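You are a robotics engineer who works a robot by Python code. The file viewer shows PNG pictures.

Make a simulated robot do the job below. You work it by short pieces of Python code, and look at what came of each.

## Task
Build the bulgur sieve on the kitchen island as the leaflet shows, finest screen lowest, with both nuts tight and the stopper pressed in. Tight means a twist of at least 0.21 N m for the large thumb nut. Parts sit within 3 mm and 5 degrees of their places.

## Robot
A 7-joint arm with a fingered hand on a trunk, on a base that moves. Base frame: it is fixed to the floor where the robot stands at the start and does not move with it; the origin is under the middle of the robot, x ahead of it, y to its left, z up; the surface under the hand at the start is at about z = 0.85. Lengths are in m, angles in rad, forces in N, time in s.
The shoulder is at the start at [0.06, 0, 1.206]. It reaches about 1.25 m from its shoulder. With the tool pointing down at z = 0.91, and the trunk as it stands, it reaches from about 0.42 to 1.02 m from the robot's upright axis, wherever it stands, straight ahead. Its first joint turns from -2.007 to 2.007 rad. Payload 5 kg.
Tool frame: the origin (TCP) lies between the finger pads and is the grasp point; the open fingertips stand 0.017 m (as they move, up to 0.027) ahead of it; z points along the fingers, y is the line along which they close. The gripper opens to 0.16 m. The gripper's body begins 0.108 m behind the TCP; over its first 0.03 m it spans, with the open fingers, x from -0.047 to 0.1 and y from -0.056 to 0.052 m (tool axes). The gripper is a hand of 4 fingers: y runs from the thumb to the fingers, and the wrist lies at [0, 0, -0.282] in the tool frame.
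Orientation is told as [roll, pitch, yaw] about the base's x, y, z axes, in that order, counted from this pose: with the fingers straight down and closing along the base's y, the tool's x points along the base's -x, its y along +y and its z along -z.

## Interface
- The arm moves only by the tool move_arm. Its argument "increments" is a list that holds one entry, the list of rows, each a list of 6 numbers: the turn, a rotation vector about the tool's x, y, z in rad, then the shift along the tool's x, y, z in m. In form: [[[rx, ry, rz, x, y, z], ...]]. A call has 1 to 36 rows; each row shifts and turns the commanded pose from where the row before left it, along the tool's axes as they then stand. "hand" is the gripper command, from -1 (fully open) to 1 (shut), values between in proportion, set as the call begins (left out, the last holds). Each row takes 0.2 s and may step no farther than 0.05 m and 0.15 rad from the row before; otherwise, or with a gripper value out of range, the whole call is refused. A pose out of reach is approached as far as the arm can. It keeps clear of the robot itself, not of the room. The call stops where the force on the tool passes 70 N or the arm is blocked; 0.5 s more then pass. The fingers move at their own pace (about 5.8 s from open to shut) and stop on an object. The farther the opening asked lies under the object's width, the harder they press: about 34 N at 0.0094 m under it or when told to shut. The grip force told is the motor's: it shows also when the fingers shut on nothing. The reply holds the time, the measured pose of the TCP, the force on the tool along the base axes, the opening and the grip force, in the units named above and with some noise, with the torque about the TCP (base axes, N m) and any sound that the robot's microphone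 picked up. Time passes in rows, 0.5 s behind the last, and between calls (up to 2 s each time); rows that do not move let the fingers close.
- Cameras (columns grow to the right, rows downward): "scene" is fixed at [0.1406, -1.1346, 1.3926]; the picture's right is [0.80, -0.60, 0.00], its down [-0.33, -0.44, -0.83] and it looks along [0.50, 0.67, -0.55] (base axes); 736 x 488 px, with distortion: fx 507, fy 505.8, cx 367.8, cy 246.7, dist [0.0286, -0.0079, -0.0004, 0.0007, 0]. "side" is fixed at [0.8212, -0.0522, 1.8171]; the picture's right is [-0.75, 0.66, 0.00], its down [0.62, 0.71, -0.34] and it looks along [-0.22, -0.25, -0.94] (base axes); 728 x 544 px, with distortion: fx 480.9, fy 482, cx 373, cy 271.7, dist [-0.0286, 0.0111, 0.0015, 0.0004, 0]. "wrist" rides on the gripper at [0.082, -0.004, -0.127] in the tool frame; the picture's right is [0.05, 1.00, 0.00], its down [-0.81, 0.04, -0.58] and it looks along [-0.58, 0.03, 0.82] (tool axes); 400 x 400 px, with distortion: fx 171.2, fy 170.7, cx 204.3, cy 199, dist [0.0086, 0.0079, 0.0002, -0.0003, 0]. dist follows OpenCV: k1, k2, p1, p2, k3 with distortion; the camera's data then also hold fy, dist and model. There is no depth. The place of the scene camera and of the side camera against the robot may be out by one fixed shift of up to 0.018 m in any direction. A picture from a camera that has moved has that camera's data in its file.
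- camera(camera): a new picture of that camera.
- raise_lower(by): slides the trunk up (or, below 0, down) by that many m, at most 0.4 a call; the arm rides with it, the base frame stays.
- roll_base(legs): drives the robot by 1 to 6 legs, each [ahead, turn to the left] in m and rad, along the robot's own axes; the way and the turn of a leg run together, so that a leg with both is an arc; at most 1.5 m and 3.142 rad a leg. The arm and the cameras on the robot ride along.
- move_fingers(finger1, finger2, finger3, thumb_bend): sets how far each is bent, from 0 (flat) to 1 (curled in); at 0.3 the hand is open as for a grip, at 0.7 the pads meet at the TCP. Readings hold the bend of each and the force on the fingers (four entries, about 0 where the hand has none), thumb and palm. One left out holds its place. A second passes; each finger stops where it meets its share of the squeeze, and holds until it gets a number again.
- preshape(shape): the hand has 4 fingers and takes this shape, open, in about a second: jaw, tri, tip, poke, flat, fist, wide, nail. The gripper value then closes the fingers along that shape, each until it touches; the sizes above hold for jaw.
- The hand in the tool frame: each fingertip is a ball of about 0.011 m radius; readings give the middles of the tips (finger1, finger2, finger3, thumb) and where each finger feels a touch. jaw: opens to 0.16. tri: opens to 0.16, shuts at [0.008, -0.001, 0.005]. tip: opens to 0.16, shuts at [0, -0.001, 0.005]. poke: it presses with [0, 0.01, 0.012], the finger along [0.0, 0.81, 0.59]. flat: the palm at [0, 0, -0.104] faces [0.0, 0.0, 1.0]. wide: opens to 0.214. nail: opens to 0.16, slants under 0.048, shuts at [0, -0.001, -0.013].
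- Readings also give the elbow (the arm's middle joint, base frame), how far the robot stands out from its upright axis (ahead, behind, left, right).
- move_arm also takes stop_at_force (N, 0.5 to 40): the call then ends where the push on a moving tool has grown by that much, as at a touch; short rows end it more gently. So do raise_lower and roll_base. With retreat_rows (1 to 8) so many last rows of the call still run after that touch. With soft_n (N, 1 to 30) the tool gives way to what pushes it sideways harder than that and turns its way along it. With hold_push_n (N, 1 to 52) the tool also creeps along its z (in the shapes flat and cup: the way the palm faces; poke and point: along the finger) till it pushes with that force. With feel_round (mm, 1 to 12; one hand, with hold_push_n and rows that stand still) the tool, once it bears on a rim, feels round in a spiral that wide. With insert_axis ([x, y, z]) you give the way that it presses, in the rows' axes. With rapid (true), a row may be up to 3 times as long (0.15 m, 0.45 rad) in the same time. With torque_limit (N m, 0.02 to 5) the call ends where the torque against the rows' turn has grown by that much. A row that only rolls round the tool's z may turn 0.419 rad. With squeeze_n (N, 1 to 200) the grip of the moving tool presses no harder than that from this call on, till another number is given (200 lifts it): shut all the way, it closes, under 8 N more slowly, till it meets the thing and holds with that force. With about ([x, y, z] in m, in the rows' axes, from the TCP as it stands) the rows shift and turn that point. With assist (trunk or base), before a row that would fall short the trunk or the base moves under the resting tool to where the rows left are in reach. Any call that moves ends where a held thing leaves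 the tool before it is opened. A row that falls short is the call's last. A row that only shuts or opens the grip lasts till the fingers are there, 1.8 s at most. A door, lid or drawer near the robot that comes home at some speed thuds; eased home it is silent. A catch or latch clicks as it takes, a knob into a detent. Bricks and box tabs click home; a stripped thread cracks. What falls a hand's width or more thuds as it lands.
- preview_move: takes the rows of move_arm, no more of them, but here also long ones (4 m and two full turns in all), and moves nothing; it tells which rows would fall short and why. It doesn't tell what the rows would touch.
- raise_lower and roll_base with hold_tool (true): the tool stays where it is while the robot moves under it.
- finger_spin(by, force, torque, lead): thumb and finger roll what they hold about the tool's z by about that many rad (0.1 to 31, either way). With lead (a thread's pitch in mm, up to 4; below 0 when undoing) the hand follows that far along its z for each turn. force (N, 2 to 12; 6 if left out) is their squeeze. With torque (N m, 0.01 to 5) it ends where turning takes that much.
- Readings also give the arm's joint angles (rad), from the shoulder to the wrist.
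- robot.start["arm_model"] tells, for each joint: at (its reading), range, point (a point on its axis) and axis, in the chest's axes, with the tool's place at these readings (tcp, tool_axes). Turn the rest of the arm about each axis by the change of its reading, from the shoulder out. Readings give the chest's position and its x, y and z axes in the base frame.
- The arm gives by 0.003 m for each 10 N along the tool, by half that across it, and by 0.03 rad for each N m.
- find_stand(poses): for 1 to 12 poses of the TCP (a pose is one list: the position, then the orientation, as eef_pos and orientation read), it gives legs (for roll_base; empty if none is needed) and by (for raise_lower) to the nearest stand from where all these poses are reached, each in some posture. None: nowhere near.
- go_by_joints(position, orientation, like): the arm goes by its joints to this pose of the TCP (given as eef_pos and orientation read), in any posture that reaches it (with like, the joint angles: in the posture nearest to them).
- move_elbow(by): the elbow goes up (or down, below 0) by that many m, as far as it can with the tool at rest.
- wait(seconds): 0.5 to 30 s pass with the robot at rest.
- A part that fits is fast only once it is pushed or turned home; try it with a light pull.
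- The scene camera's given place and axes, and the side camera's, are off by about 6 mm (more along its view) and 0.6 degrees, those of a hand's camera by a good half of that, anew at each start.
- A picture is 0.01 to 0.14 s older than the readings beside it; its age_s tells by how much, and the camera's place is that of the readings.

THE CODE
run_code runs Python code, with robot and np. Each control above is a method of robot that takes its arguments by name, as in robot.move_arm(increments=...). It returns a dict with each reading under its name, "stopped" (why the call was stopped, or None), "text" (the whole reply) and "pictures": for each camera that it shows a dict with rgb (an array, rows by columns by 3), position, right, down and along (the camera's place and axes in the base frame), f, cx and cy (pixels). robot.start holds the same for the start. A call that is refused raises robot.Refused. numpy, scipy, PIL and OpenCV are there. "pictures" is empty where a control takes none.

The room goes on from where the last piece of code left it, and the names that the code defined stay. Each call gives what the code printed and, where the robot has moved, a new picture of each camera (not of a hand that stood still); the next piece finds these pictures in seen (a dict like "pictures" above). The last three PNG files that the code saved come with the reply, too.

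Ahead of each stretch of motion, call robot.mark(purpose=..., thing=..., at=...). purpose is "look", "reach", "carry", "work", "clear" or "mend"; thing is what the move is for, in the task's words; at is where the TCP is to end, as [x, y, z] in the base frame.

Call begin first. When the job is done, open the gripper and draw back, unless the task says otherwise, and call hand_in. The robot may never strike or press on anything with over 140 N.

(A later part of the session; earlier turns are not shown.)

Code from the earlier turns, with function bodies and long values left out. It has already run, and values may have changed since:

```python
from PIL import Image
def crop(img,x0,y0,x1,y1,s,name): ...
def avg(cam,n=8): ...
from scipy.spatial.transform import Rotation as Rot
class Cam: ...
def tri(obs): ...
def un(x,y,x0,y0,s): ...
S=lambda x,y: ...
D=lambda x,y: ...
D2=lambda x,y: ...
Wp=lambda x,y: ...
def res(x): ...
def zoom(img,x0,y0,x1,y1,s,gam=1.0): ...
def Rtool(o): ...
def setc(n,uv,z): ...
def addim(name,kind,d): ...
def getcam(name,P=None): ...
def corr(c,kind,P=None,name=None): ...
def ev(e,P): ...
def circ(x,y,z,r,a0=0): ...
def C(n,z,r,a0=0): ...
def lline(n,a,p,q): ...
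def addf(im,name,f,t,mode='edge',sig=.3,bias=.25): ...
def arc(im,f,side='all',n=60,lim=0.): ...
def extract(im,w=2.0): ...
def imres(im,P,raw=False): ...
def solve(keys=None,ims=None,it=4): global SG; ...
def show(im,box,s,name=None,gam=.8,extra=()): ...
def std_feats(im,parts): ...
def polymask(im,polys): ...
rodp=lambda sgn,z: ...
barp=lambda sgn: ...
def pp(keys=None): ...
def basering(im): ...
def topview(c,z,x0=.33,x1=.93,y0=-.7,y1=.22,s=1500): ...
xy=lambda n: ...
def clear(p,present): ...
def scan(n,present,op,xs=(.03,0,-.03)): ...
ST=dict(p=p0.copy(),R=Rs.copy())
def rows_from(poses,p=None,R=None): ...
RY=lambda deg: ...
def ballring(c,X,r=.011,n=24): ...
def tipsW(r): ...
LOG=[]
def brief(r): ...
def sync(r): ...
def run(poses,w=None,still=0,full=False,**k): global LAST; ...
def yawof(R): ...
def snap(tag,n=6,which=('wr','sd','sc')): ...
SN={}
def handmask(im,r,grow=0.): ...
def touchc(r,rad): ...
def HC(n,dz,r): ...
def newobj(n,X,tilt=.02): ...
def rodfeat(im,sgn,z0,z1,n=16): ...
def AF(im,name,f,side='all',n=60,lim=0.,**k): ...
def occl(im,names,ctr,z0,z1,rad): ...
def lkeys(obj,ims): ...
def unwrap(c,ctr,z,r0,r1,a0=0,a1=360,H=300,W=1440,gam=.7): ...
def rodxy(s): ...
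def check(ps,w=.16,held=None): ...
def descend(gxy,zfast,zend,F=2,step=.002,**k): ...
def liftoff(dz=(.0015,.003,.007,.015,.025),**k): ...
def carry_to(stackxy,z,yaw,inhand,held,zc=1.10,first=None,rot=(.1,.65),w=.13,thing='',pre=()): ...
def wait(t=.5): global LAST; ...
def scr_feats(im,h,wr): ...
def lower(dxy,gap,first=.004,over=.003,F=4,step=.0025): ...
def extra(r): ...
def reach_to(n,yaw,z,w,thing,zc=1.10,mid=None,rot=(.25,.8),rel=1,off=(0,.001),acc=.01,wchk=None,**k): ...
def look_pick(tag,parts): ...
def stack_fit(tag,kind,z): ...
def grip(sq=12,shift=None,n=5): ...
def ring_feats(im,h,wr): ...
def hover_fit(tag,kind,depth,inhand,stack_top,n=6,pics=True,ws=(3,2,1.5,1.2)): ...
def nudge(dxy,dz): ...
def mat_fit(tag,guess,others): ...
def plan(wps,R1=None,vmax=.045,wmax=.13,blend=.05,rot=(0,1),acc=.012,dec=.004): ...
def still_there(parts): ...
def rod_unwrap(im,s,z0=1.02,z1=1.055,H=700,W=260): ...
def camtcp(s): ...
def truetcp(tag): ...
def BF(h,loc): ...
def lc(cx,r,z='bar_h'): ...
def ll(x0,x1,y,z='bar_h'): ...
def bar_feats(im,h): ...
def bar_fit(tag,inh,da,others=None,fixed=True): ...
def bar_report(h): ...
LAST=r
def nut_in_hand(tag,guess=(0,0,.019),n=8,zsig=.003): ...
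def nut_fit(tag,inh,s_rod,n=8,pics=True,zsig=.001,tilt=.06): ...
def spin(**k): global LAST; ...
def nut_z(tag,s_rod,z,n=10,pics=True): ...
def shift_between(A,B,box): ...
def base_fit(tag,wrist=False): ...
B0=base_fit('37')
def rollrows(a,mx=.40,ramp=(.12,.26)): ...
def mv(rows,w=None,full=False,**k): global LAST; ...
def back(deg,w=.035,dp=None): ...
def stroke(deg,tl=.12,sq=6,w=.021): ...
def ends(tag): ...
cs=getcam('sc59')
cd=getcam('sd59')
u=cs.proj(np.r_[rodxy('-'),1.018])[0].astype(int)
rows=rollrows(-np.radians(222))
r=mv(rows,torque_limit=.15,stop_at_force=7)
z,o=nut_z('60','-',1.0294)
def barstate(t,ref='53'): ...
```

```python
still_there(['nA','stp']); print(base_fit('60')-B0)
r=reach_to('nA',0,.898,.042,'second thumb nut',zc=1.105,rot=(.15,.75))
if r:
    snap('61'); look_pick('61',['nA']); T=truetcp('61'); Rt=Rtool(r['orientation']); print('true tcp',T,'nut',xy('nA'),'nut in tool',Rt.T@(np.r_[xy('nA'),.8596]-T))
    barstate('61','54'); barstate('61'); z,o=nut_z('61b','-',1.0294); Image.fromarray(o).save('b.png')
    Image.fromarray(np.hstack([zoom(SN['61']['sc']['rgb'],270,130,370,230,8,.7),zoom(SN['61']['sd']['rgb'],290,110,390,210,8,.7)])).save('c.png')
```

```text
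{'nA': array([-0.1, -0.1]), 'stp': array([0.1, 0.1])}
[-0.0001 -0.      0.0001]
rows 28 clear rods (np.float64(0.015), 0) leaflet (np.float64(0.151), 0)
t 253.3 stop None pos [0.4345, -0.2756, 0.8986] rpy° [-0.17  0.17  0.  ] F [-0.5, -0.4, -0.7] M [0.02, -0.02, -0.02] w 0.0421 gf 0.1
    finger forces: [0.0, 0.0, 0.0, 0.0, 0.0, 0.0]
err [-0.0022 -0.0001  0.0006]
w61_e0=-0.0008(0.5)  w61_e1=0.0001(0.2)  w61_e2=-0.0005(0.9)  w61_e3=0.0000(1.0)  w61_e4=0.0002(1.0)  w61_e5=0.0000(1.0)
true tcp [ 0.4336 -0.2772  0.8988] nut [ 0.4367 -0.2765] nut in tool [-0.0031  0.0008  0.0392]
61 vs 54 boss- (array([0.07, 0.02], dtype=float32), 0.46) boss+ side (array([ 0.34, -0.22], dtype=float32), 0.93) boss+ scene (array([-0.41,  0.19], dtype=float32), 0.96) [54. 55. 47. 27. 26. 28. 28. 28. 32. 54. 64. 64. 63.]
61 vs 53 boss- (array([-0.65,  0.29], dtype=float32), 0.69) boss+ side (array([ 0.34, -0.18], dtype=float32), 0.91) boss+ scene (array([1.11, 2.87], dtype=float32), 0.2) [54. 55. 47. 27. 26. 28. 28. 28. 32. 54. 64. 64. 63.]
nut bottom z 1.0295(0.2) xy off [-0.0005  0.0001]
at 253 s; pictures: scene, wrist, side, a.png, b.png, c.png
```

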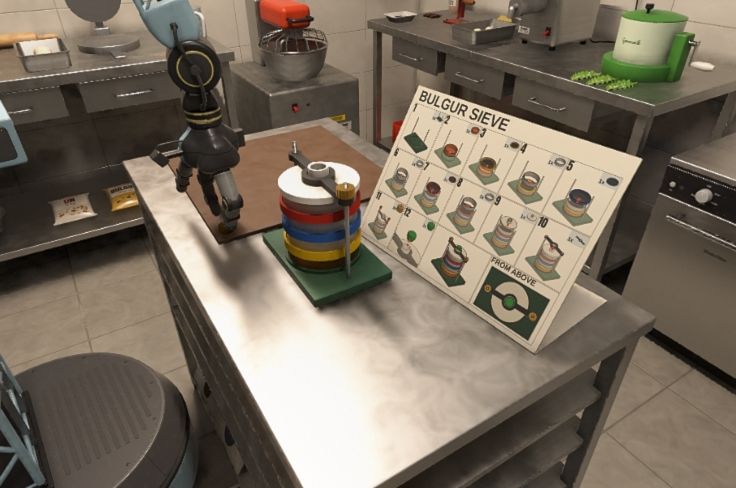

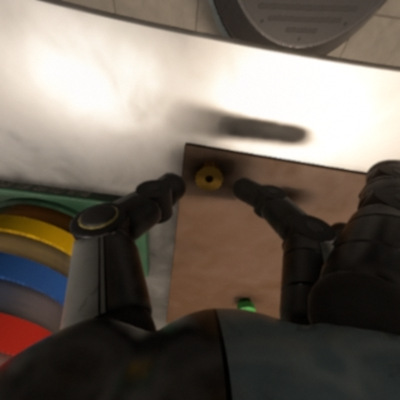

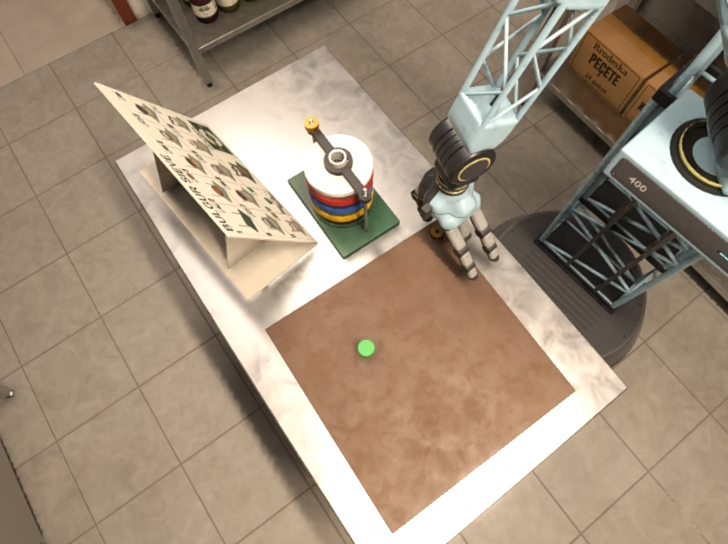

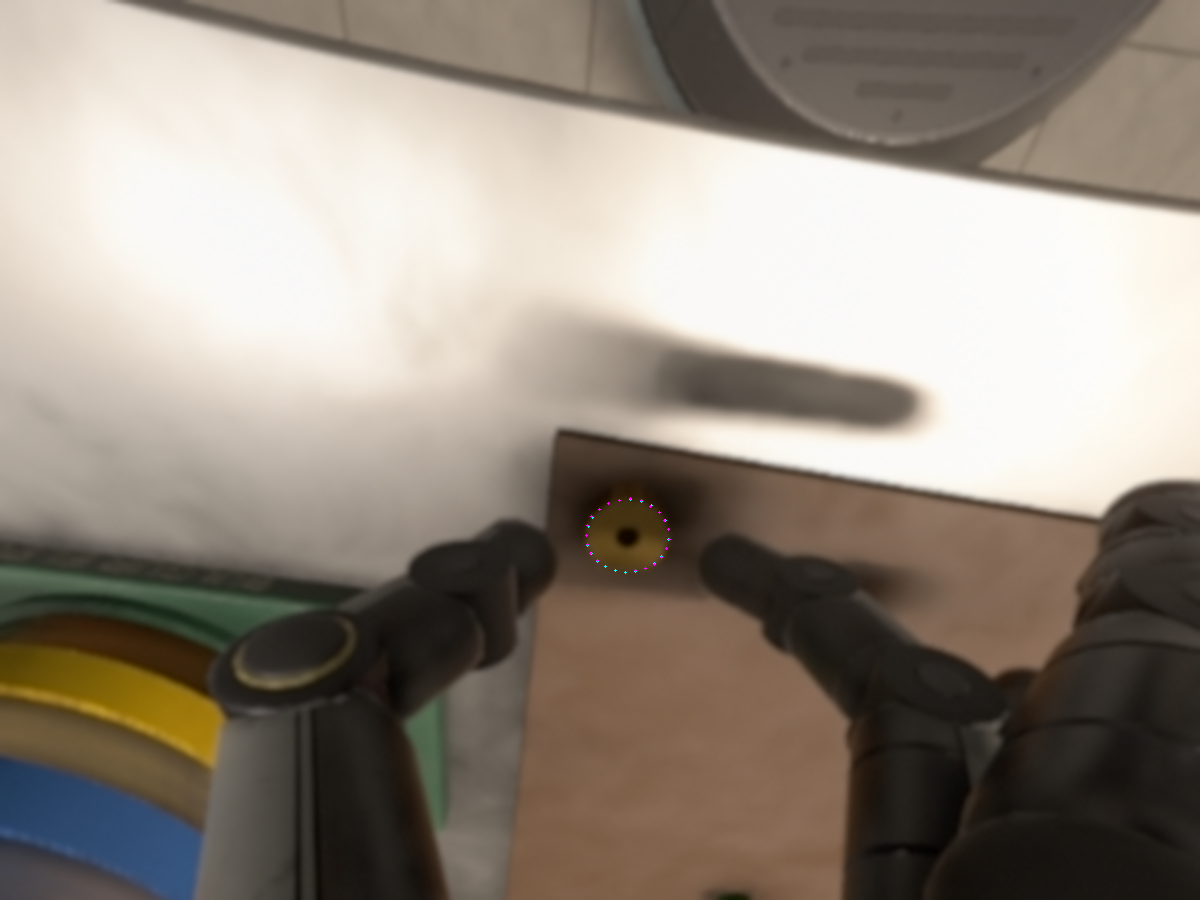

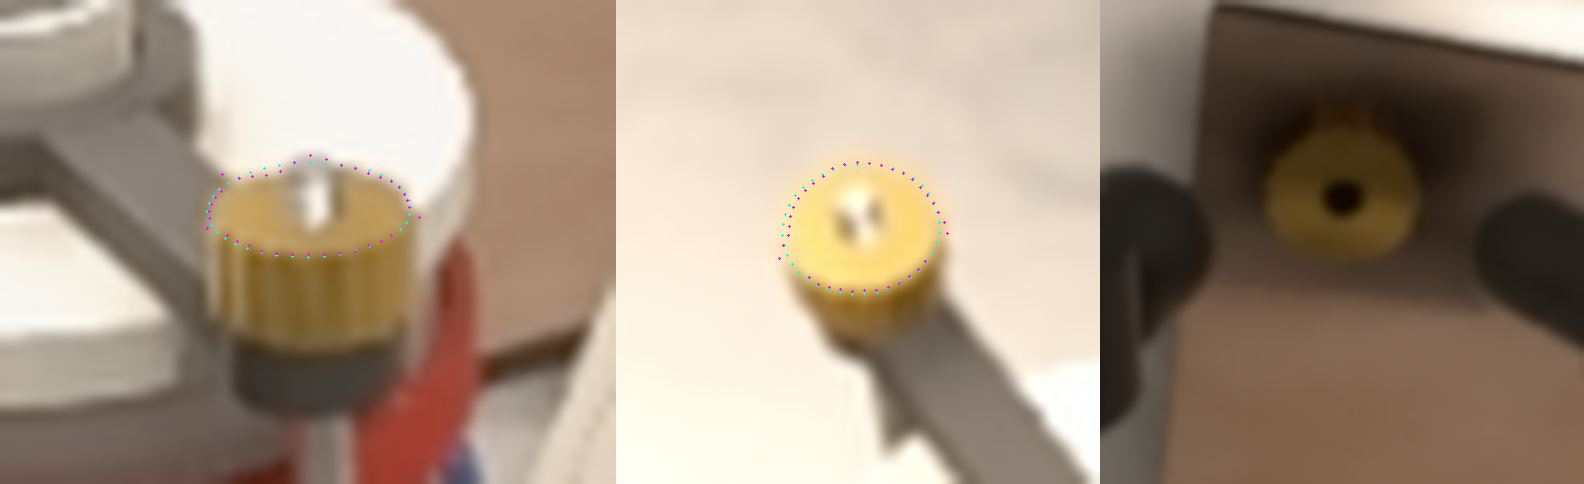

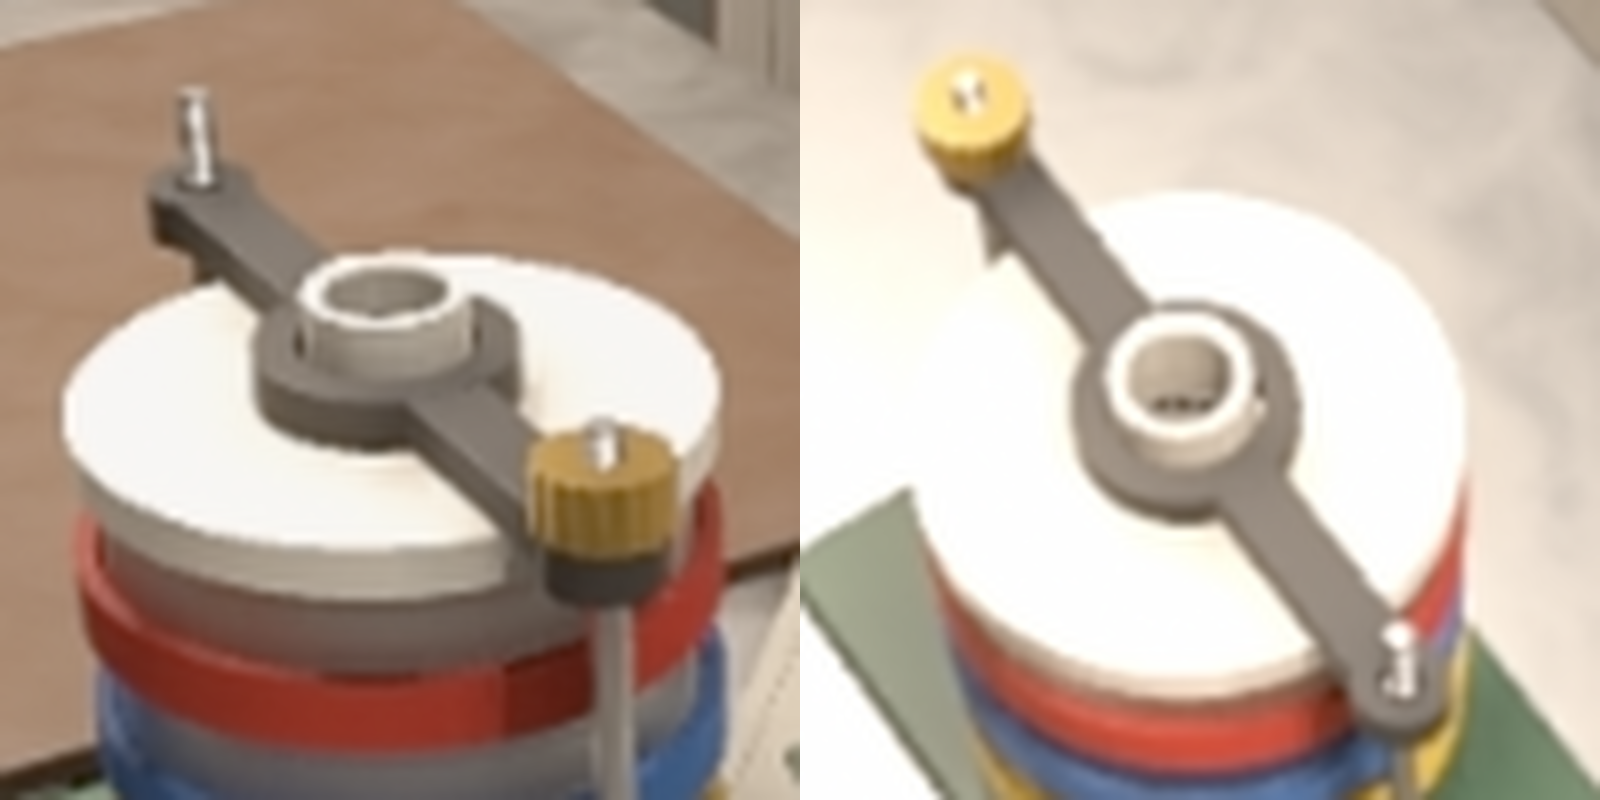

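```python
g=ST['p'][:2]+[.0024,.0015]
robot.mark(purpose='reach',thing='second thumb nut',at=[float(g[0]),float(g[1]),.878])
r=descend(g,.884,.874,step=.0015); extra(r)
snap('62'); look_pick('62',['nA']); T=truetcp('62'); Rt=Rtool(r['orientation']); v=Rt.T@(np.r_[xy('nA'),.8596]-T); print('true tcp',T,'nut in tool',v)
```

```text
t 255.8 stop stopped in row 10: the force on the tool changed by as much as was asked; the commanded pose now lies on the row's line, as far along as the tool got pos [0.4385, -0.273, 0.8779] rpy° [-0.06  0.17  0.  ] F [0.2, -0.3, 0.4] M [-0.02, 0.02, 0.0] w 0.0428 gf 0.0
    finger forces: [0.0, 0.3, 0.0, 0.0, 0.1, 0.1]
    touch: [-, [-0.0012, 0.0295, 0.0195], -, -]
    stopped in row 10: the force on the tool changed by as much as was asked; the commanded pose now lies on the row's line, as far along as the tool got
w62_e0=0.0001(0.5)  w62_e1=0.0007(0.2)  w62_e2=-0.0000(0.8)  w62_e3=0.0001(1.0)  w62_e4=-0.0000(1.0)  w62_e5=0.0001(1.0)
true tcp [ 0.4369 -0.2758  0.8783] nut in tool [ 0.0001 -0.0007  0.0187]
at 256 s; pictures: scene, wrist, side, a.png
```

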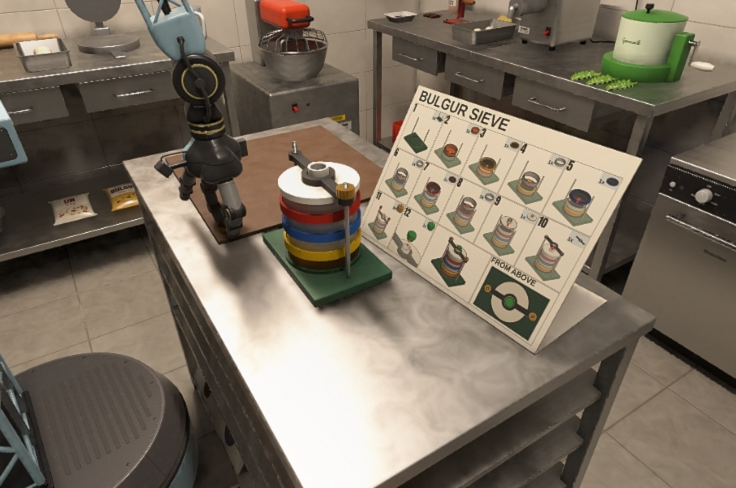

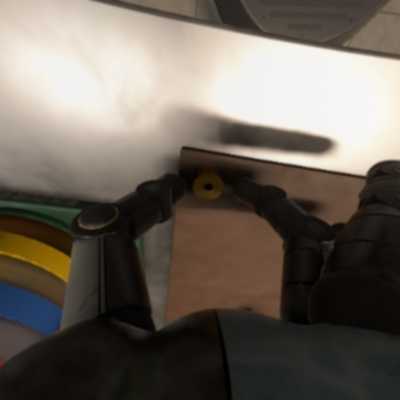

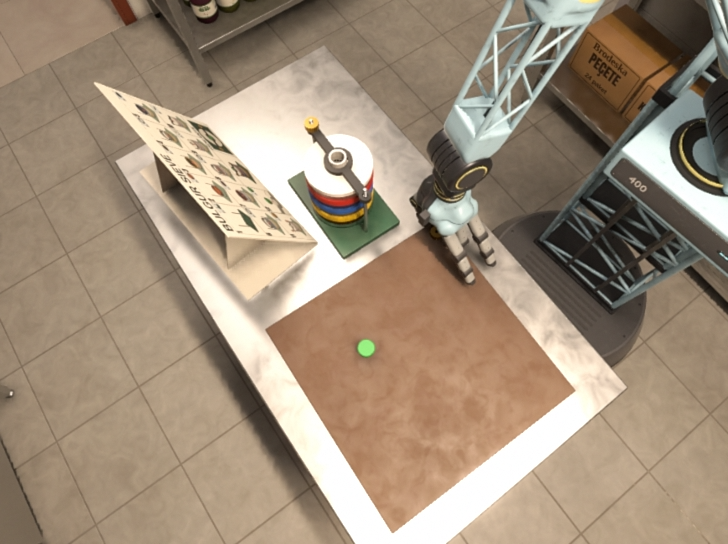

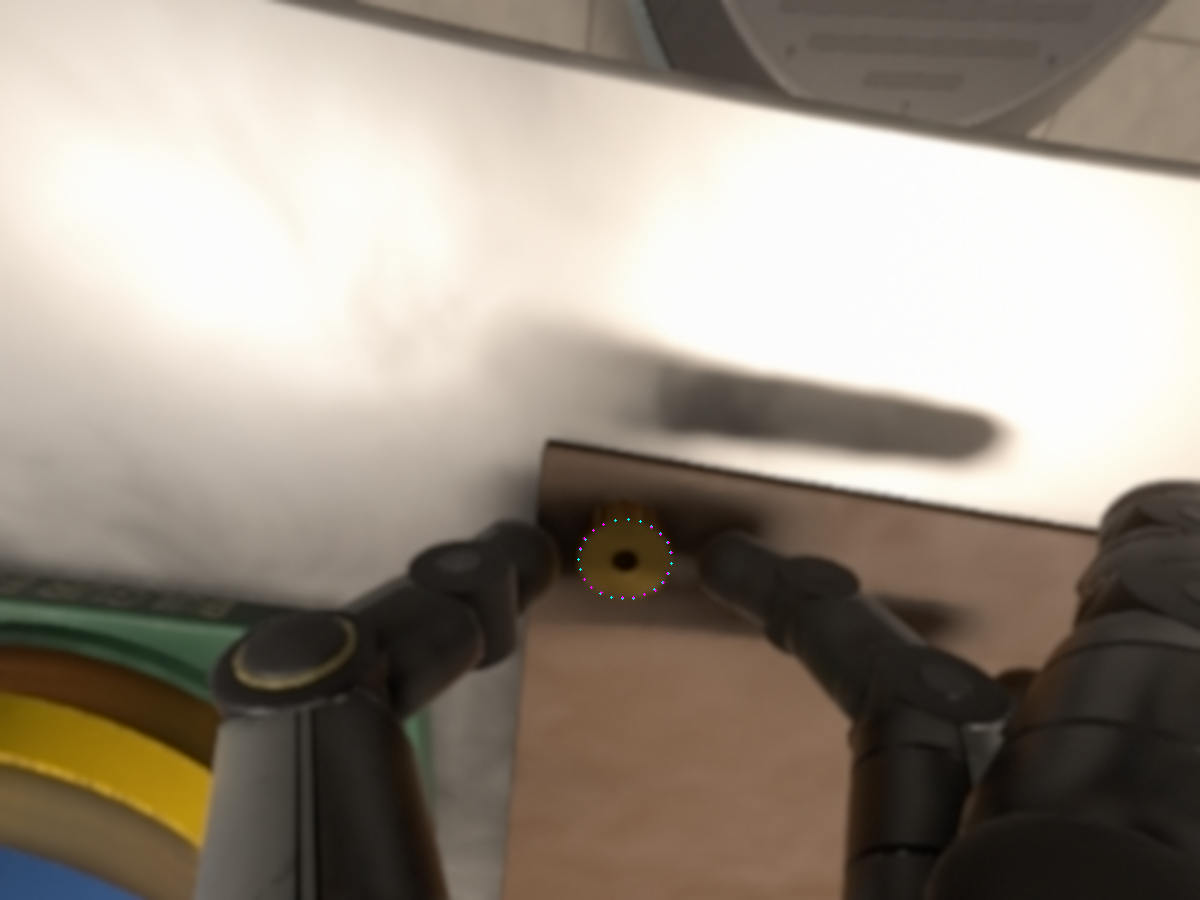

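```python
R1=RY(62); tgt=np.r_[rodxy('+'),1.0565+.0186]+R1@np.array([0,.0008,0])+[.0008,.0015,0]
robot.mark(purpose='carry',thing='second thumb nut',at=[float(x) for x in tgt[:2]]+[1.053])
r=run([],w=0,still=1,squeeze_n=9); extra(r)
if .021<r['grip_width']<.029 and r['grasp_force']>5:
    r=liftoff(); extra(r)
    v=nut_in_hand('63'); show('w63',(160,140,260,240),6,'c.png')
    if .021<r['grip_width']<.029 and abs(v[0])<.003 and abs(v[2]-.0186)<.004:
        p=ST['p']; ps=plan([(p[0],p[1],1.105),(tgt[0],tgt[1],1.105),tgt],R1,blend=[.07,.03],rot=(.05,.85))
        if check(ps,.024,held=(.014,.02))>.003:
            print(robot.preview_move(increments=[rows_from(ps)])['text'])
            r=run(ps,full=True); v,o=nut_fit('64',np.array([0,-.0008,.0186]),'+')
```

```text
t 257.5 stop None pos [0.4385, -0.273, 0.8777] rpy° [-0.17  0.17  0.  ] F [-0.4, 0.0, -0.3] M [-0.05, 0.01, 0.0] w 0.0249 gf 9.4
    mean force: [-0.13, -0.1, 0.34]
    finger forces: [0.0, 7.3, 0.1, 0.0, 7.6, 0.0]
    touch: [-, [-0.0004, 0.0125, 0.0066], -, [0.001, -0.0155, 0.0049]]
t 259.5 stop None pos [0.438, -0.2745, 0.9028] rpy° [-0.17  0.17  0.  ] F [0.2, 0.3, -1.2] M [0.0, -0.02, -0.03] w 0.0248 gf 9.3
    finger forces: [0.1, 7.3, 0.1, 0.0, 7.2, 0.0]
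    touch: [-, [-0.0001, 0.0131, 0.0059], -, [0.0024, -0.0147, 0.0038]]
n63x=0.4387(1.2)  n63y=-0.2764(0.3)  n63z=0.8836(2.0)  n63tx=0.0108(30.4)  n63ty=0.0093(23.6)
(np.float64(8.700356561126275), 51) nut bottom centre in hand [-0.0003 -0.0007  0.019 ]
rows 18 clear rods (np.float64(0.005), 17) leaflet (np.float64(0.162), 17)
every row is in reach
fingertips at the last pose, as now bent (base frame): [[0.452, -0.36, 1.069], [0.53, -0.367, 1.068], [0.48, -0.307, 1.069], [0.571, -0.389, 1.07]]
clock: 263.5
eef_pos: [0.5479, -0.3775, 1.0727]
orientation: [-0.001, 0.004, 1.084]
force: [-0.6, 0.1, -0.3]
moment: [0.01, -0.01, 0.0]
grip_width: 0.0248
grasp_force: 8.7
shape: tip
bend: [0.27, 0.65, 0.27, 0.63]
finger forces: [0.0, 7.4, 0.0, 0.0, 7.2, 0.1]
fingertips: [[0.0298, 0.0942, 0.0063], [0.0002, 0.0209, 0.0054], [-0.0306, 0.0936, 0.0048], [-0.0002, -0.0251, 0.0038]]
touch: [-, [0.0001, 0.0124, 0.0059], -, [0.0023, -0.0151, 0.0035]]
joint angles: [1.283, 0.579, 0.819, 1.887, -0.536, 0.909, -2.857]
elbow: [0.1756, -0.2771, 1.6084]
joints allow a turn about the tool's z of: [6.283, -0.524]
trunk travel left (down, up): [-0.563, 0.427]
robot x, y, heading: [0.0006, -0.0003, 0.002]
stands out: [0.626, 0.31, 0.35, 0.478]
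chest position: [0.0009, 0.0003, 1.2079]
chest axes: [[1.0, 0.0, 0.0], [0.0, 1.0, 0.0001], [0.0, -0.0001, 1.0]]
n64x=0.5486(0.3)  n64y=-0.3807(0.5)  n64z=1.0550(0.3)  n64tx=-0.0087(18.8)  n64ty=-0.0274(21.9)  w64_e0=-0.0014(0.2)  w64_e1=-0.0005(0.2)  w64_e2=-0.0005(0.4)  w64_e3=0.0007(0.9)  w64_e4=0.0004(0.9)  w64_e5=-0.0002(0.9)
(np.float64(30.632134455648554), 197) in hand [-0.0003 -0.001   0.0182] nut bottom to rod top [-0.0006 -0.0015  0.0055]
at 264 s; pictures: scene, wrist, side, c.png, a.png, b.png
```

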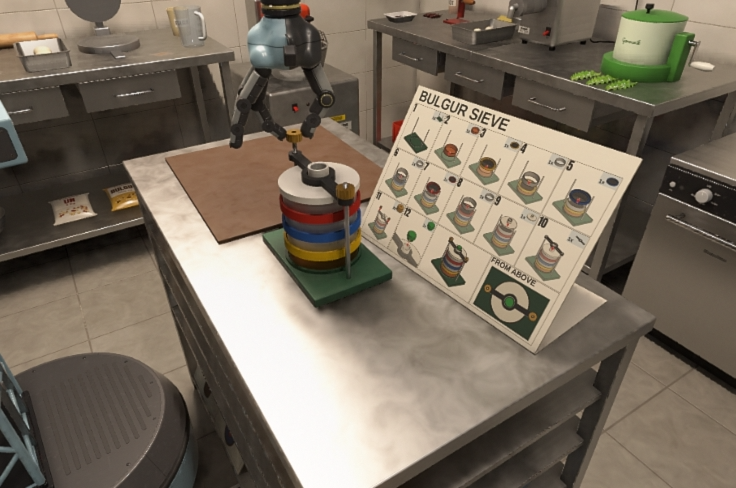

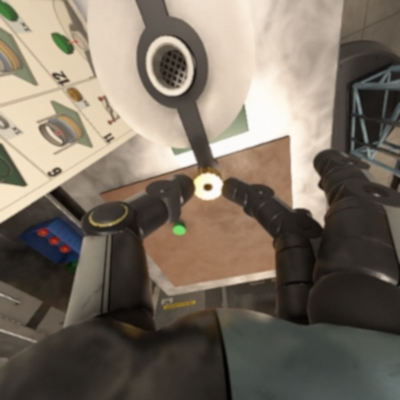

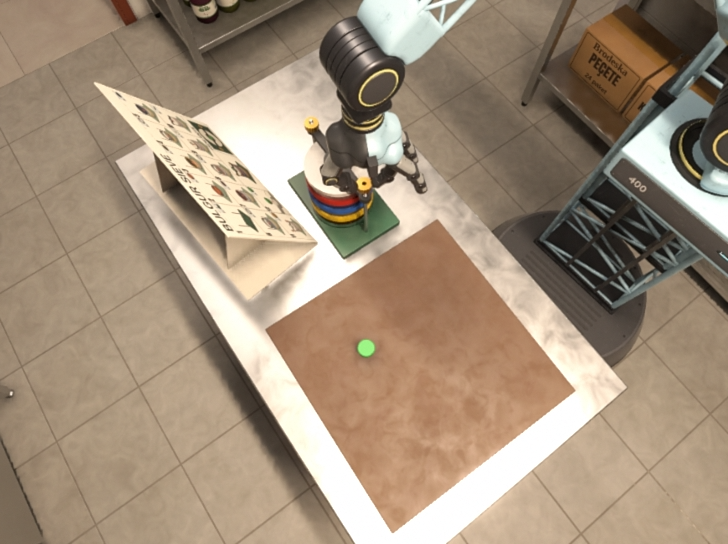

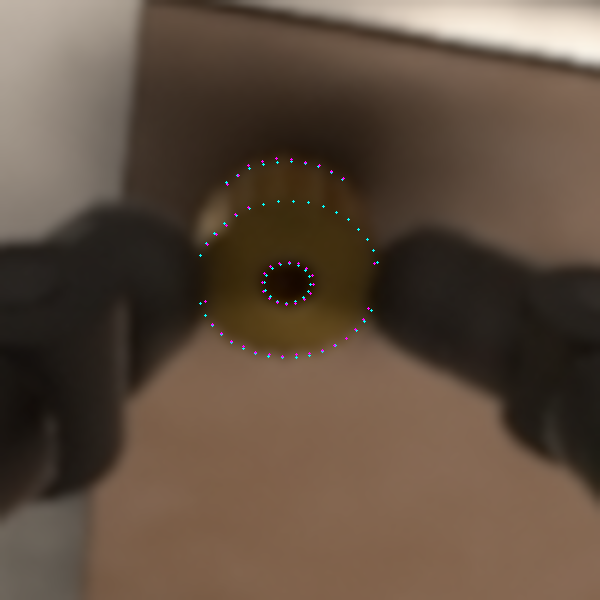

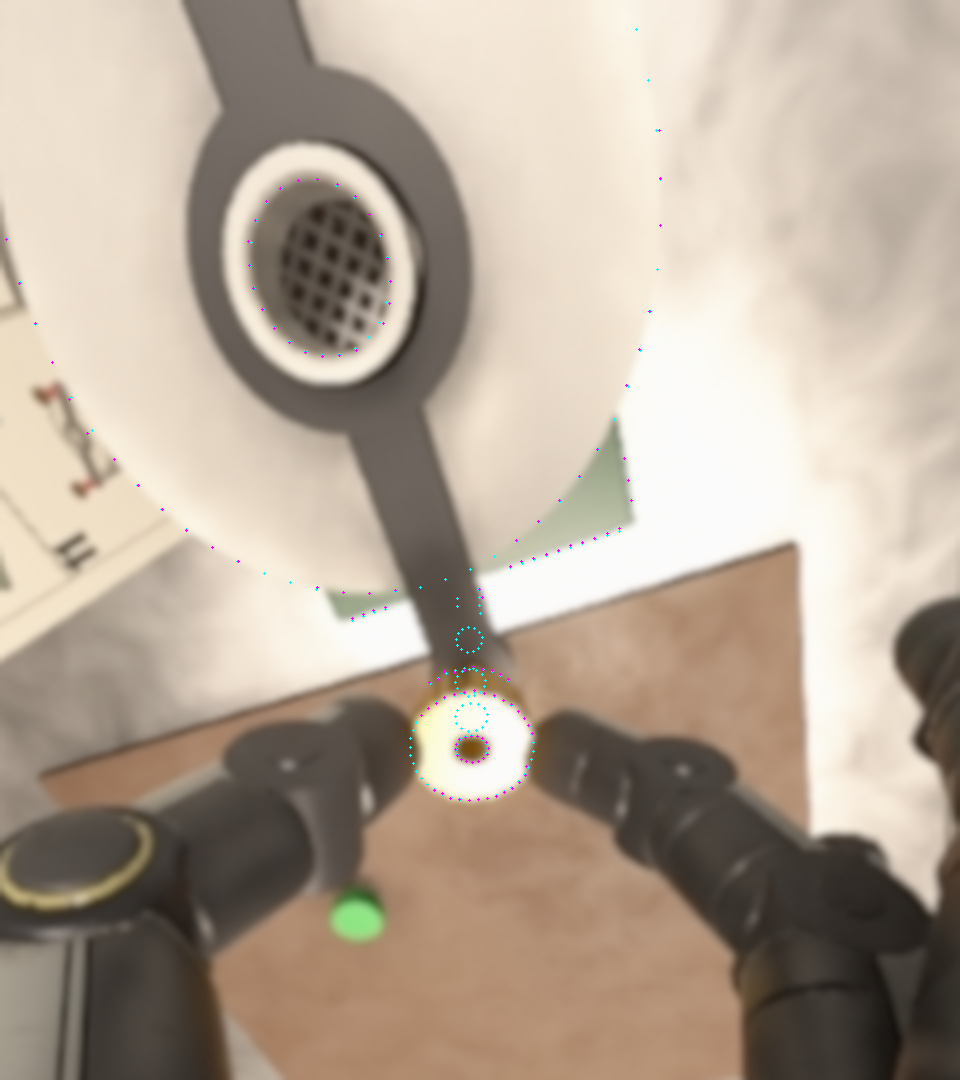

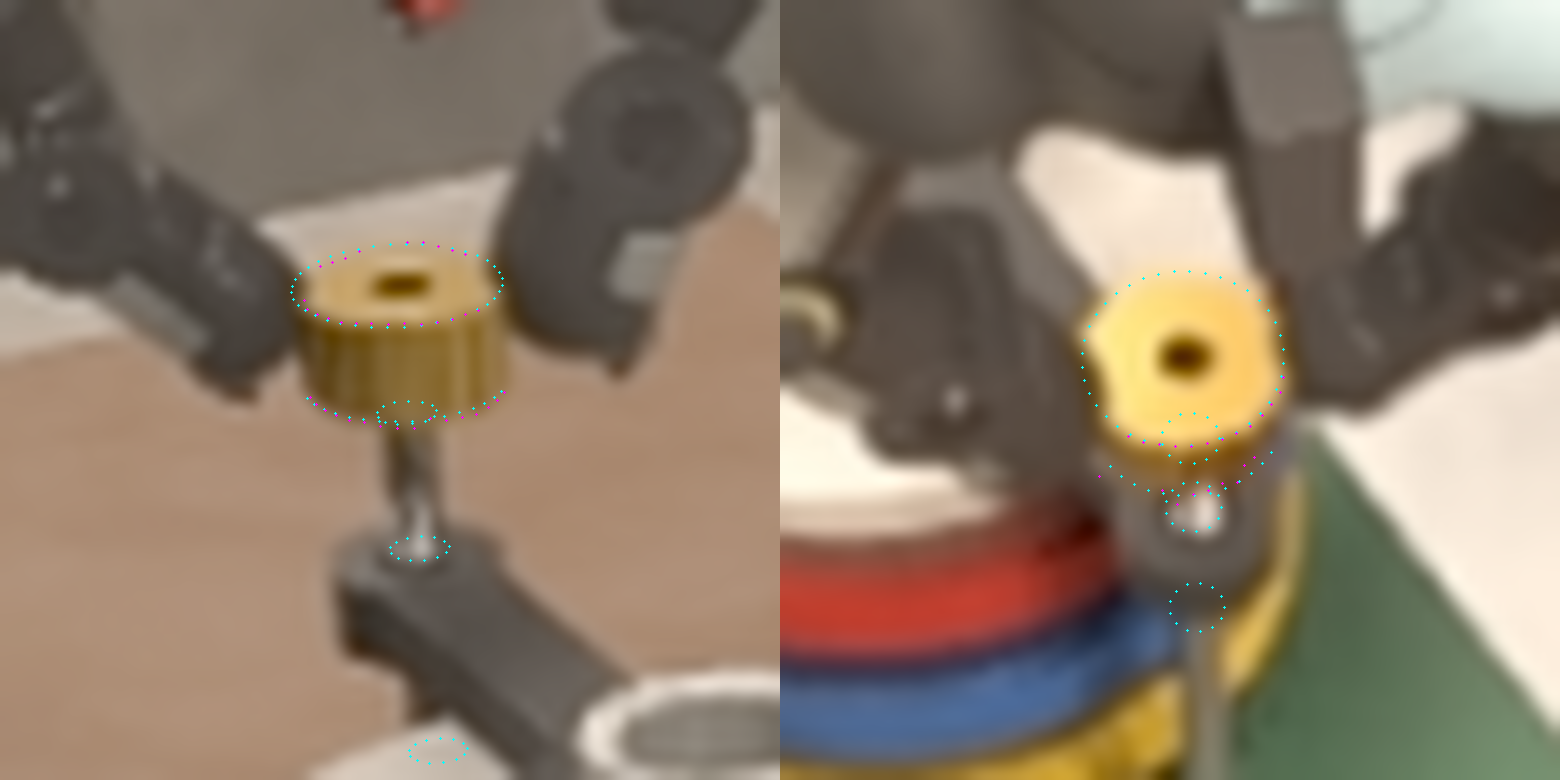

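```python
print(ST['p'])
r=nudge([.0004,.0015],-.0028); v,o=nut_fit('65',np.array([-.0002,-.0009,.0184]),'+')
```

```text
[ 0.5493 -0.3773  1.0751]
t 264.3 stop None pos [0.5494, -0.374, 1.0699] rpy° [-0.06  0.23 62.11] F [-0.2, 0.7, -1.2] M [-0.02, -0.01, 0.05] w 0.0248 gf 8.6
moved [ 0.0015  0.0035 -0.0028] wanted [ 0.0004  0.0015 -0.0028]
n65x=0.5498(0.3)  n65y=-0.3788(0.5)  n65z=1.0519(0.3)  n65tx=-0.0134(19.3)  n65ty=-0.0203(21.7)  w65_e0=-0.0015(0.2)  w65_e1=-0.0001(0.2)  w65_e2=0.0007(0.4)  w65_e3=0.0006(0.9)  w65_e4=0.0005(0.9)  w65_e5=-0.0001(0.9)
(np.float64(27.766290377764232), 189) in hand [-0.0005 -0.001   0.018 ] nut bottom to rod top [0.0006 0.0003 0.0024]
at 264 s; pictures: scene, wrist, side, a.png, b.png
```

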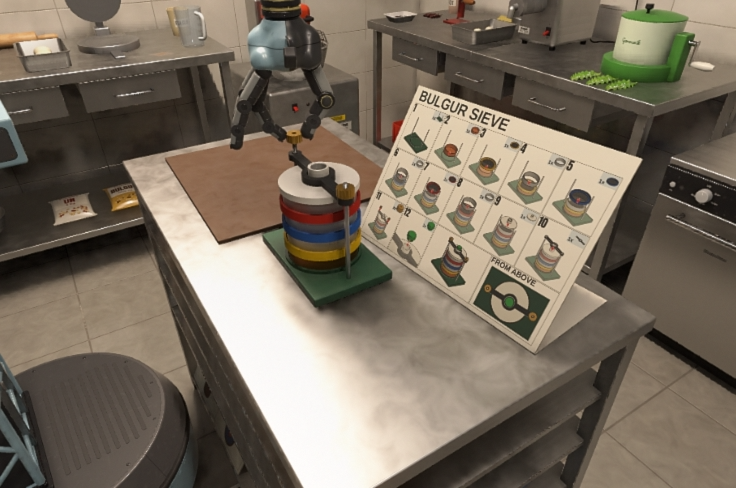

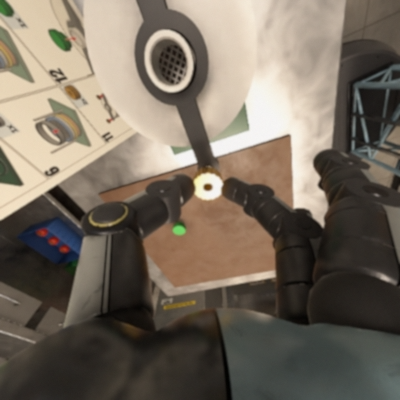

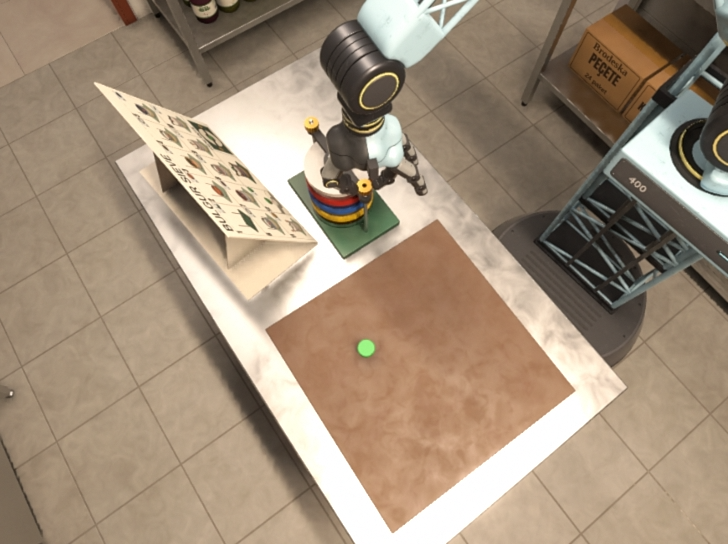

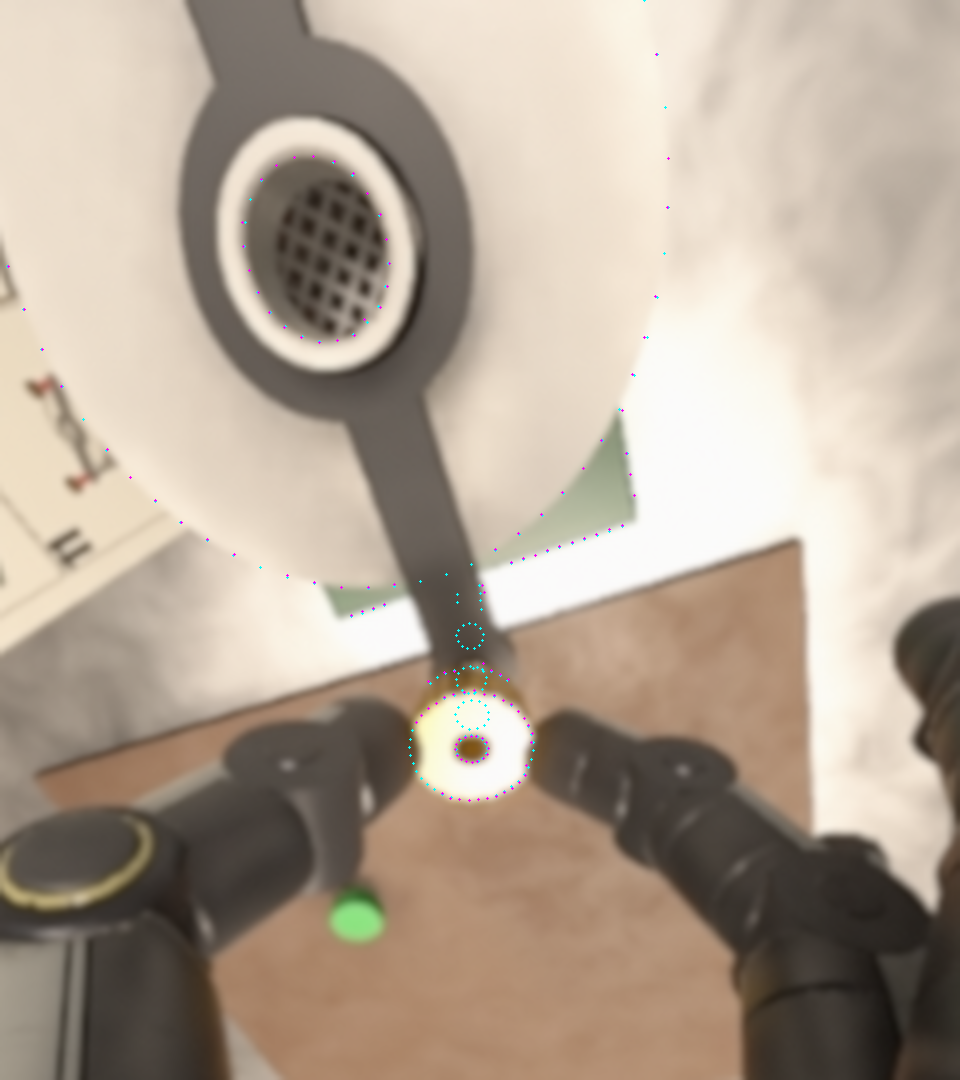

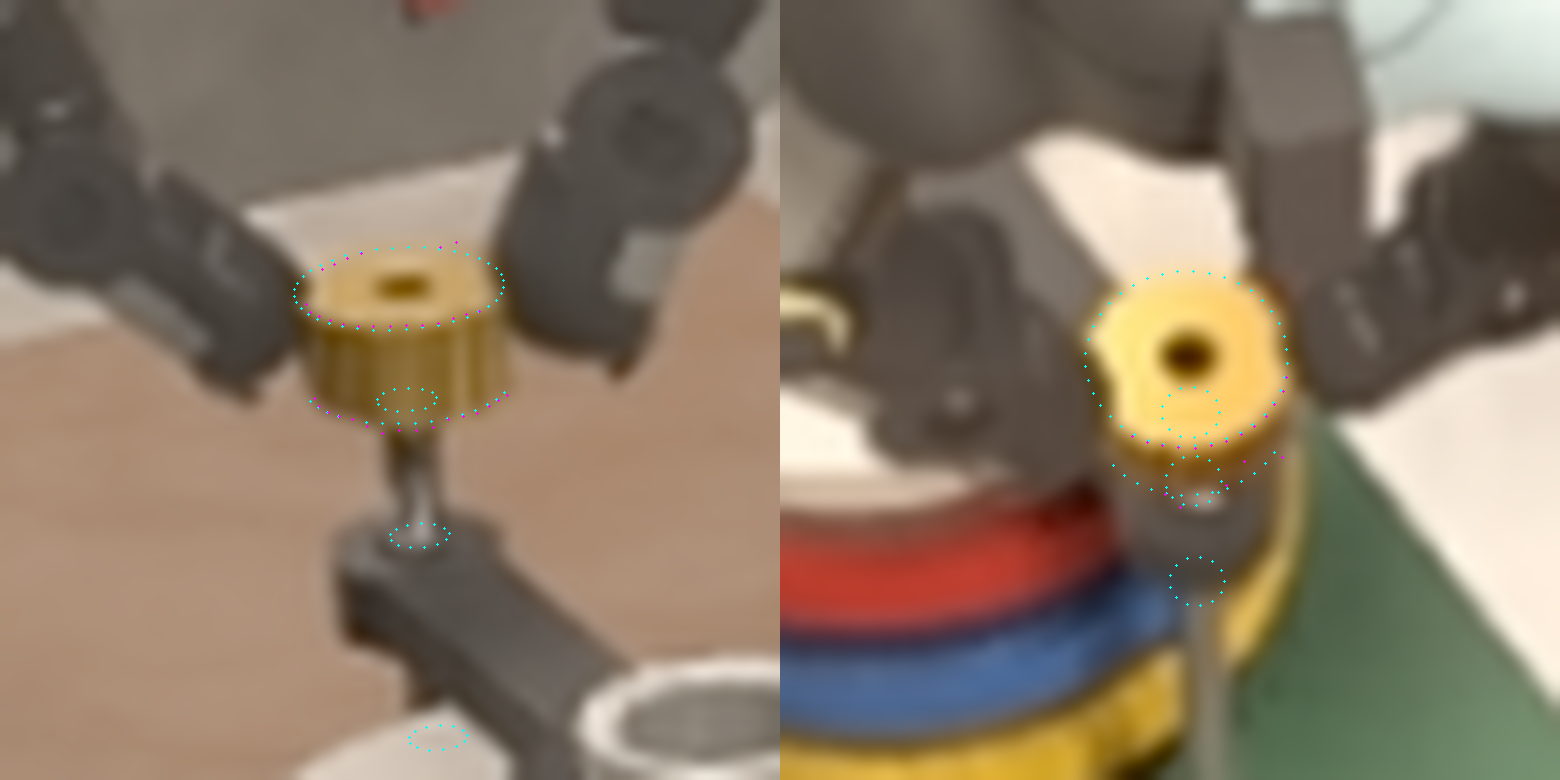

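```python
r,d=lower([-.0004,-.0002],.0177,first=.002,over=.004,F=2.2,step=.002)
z,o=nut_z('66','+',1.0519-d); Image.fromarray(o).save('a.png'); print(r['text'])
```

```text
t 267.2 stop stopped in row 12: the force on the tool changed by as much as was asked; the commanded pose now lies on the row's line, as far along as the tool got pos [0.5492, -0.3751, 1.0528] rpy° [ 0.    0.06 62.17] F [0.9, -0.5, -1.0] M [-0.03, 0.03, 0.0] w 0.0235 gf 8.8
moved [-0.0002 -0.0011 -0.0171] wanted [-0.0004 -0.0002 -0.0177]
    finger forces: [0.0, 6.7, 0.0, 0.1, 7.1, 0.1]
    touch: [-, [-0.0011, 0.013, 0.0058], -, [0.0016, -0.015, 0.0054]]
    stopped in row 12: the force on the tool changed by as much as was asked; the commanded pose now lies on the row's line, as far along as the tool got
nut bottom z 1.0342(0.2) xy off [-0.0001  0.    ]
clock: 267.2
eef_pos: [0.5492, -0.3751, 1.0528]
orientation: [0.0, 0.001, 1.085]
force: [0.9, -0.5, -1.0]
moment: [-0.03, 0.03, 0.0]
grip_width: 0.0235
grasp_force: 8.8
shape: tip
bend: [0.27, 0.65, 0.27, 0.63]
finger forces: [0.0, 6.7, 0.0, 0.1, 7.1, 0.1]
fingertips: [[0.0298, 0.0942, 0.0063], [0.0002, 0.0209, 0.0054], [-0.0306, 0.0936, 0.0048], [-0.0002, -0.0251, 0.0038]]
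touch: [-, [-0.0011, 0.013, 0.0058], -, [0.0016, -0.015, 0.0054]]
joint angles: [1.264, 0.6, 0.798, 1.901, -0.559, 0.876, -2.838]
elbow: [0.1833, -0.2842, 1.6016]
joints allow a turn about the tool's z of: [6.283, -0.524]
trunk travel left (down, up): [-0.563, 0.427]
robot x, y, heading: [0.0006, -0.0003, 0.002]
stands out: [0.627, 0.31, 0.35, 0.477]
chest position: [0.0011, 0.0003, 1.2079]
chest axes: [[1.0, 0.0001, -0.0002], [-0.0001, 1.0, 0.0001], [0.0002, -0.0001, 1.0]]
stopped in row 12: the force on the tool changed by as much as was asked; the commanded pose now lies on the row's line, as far along as the tool got
at 267 s; pictures: scene, wrist, side, a.png
```

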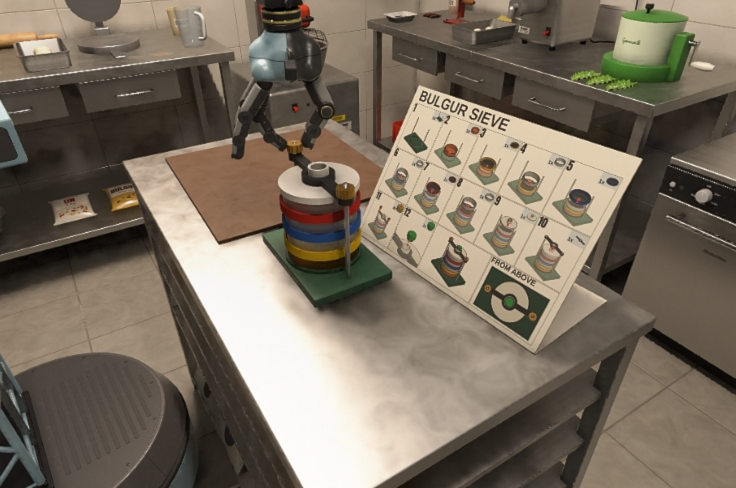

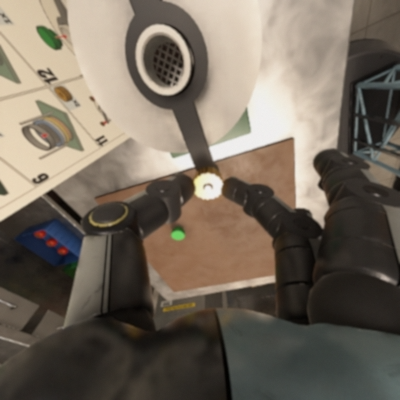

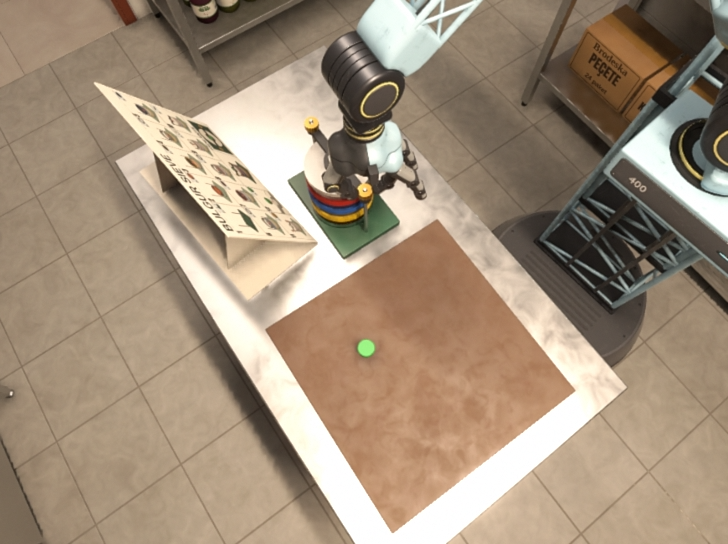

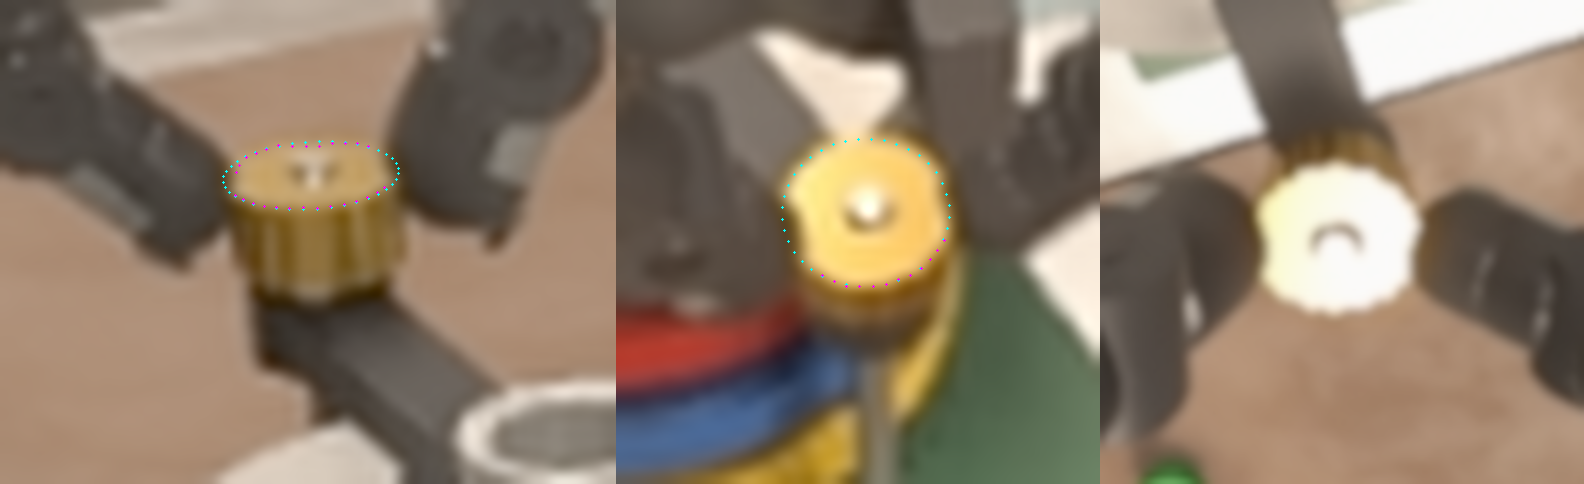

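```python
def mv(rows,w=None,full=False,**k):
    global LAST
    if w is not None: k['hand']=float(np.clip(1-2*w/.16,-1,1))
    r=robot.move_arm(increments=[rows],**k); LOG.append({a:b for a,b in r.items() if a!='pictures'}); LAST=r
    if r['stopped'] or 'hold_push_n' in k or 'soft_n' in k: sync(r)
    else:
        ab=np.array(k.get('about',[0,0,0.]))
        for x in rows:
            c=ST['p']+ST['R']@(ab+np.array(x[3:])); ST['R']=ST['R']@Rot.from_rotvec(x[:3]).as_matrix(); ST['p']=c-ST['R']@ab
    print(r['text']) if full else brief(r)
    return r
robot.mark(purpose='work',thing='second thumb nut',at=[.5495,-.3765,1.052])
print(ST['p'])
try: r=mv(rollrows(np.radians(206)),torque_limit=.12,stop_at_force=6,squeeze_n=6,about=[-.0002,-.001,0.],full=True)
except robot.Refused as e: print('refused',e)
else:
    z,o=nut_z('67','+',1.0335); Image.fromarray(o).save('a.png'); print(base_fit('67')-B0,ST['p']); v=nut_in_hand('67b',zsig=.001)
```

```text
[ 0.5493 -0.376   1.0528]
clock: 270.0
eef_pos: [0.5507, -0.3771, 1.053]
orientation: [0.003, -0.001, -2.515]
force: [-3.1, -3.5, -0.5]
moment: [0.0, 0.0, 0.02]
grip_width: 0.0236
grasp_force: 5.7
shape: tip
bend: [0.27, 0.64, 0.27, 0.64]
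finger forces: [0.0, 5.1, 0.0, 0.1, 4.6, 0.0]
fingertips: [[0.0298, 0.0942, 0.0063], [0.0004, 0.0217, 0.0076], [-0.0306, 0.0936, 0.0048], [0.0001, -0.0248, 0.0036]]
touch: [-, [-0.0017, 0.013, 0.0069], -, [0.0024, -0.0135, 0.0054]]
joint angles: [0.602, 0.468, -0.066, 1.899, 0.038, 0.771, 0.255]
elbow: [0.2748, -0.152, 1.6355]
joints allow a turn about the tool's z of: [3.665, -4.189]
trunk travel left (down, up): [-0.563, 0.427]
robot x, y, heading: [0.0006, -0.0003, 0.002]
stands out: [0.646, 0.31, 0.35, 0.488]
chest position: [0.0008, 0.0001, 1.208]
chest axes: [[1.0, 0.0, 0.0001], [0.0, 1.0, 0.0003], [-0.0001, -0.0003, 1.0]]
nut bottom z 1.0336(0.3) xy off [ 0.0001 -0.    ]
[-0.0002 -0.      0.0004] [ 0.551  -0.377   1.0528]
n67bx=0.5504(0.6)  n67by=-0.3792(0.5)  n67bz=1.0334(0.9)  n67btx=0.0053(28.4)  n67bty=-0.0072(27.4)
(np.float64(18.606568644981515), 52) nut bottom centre in hand [-0.0016  0.0002  0.0191]
at 270 s; pictures: scene, wrist, side, a.png
```

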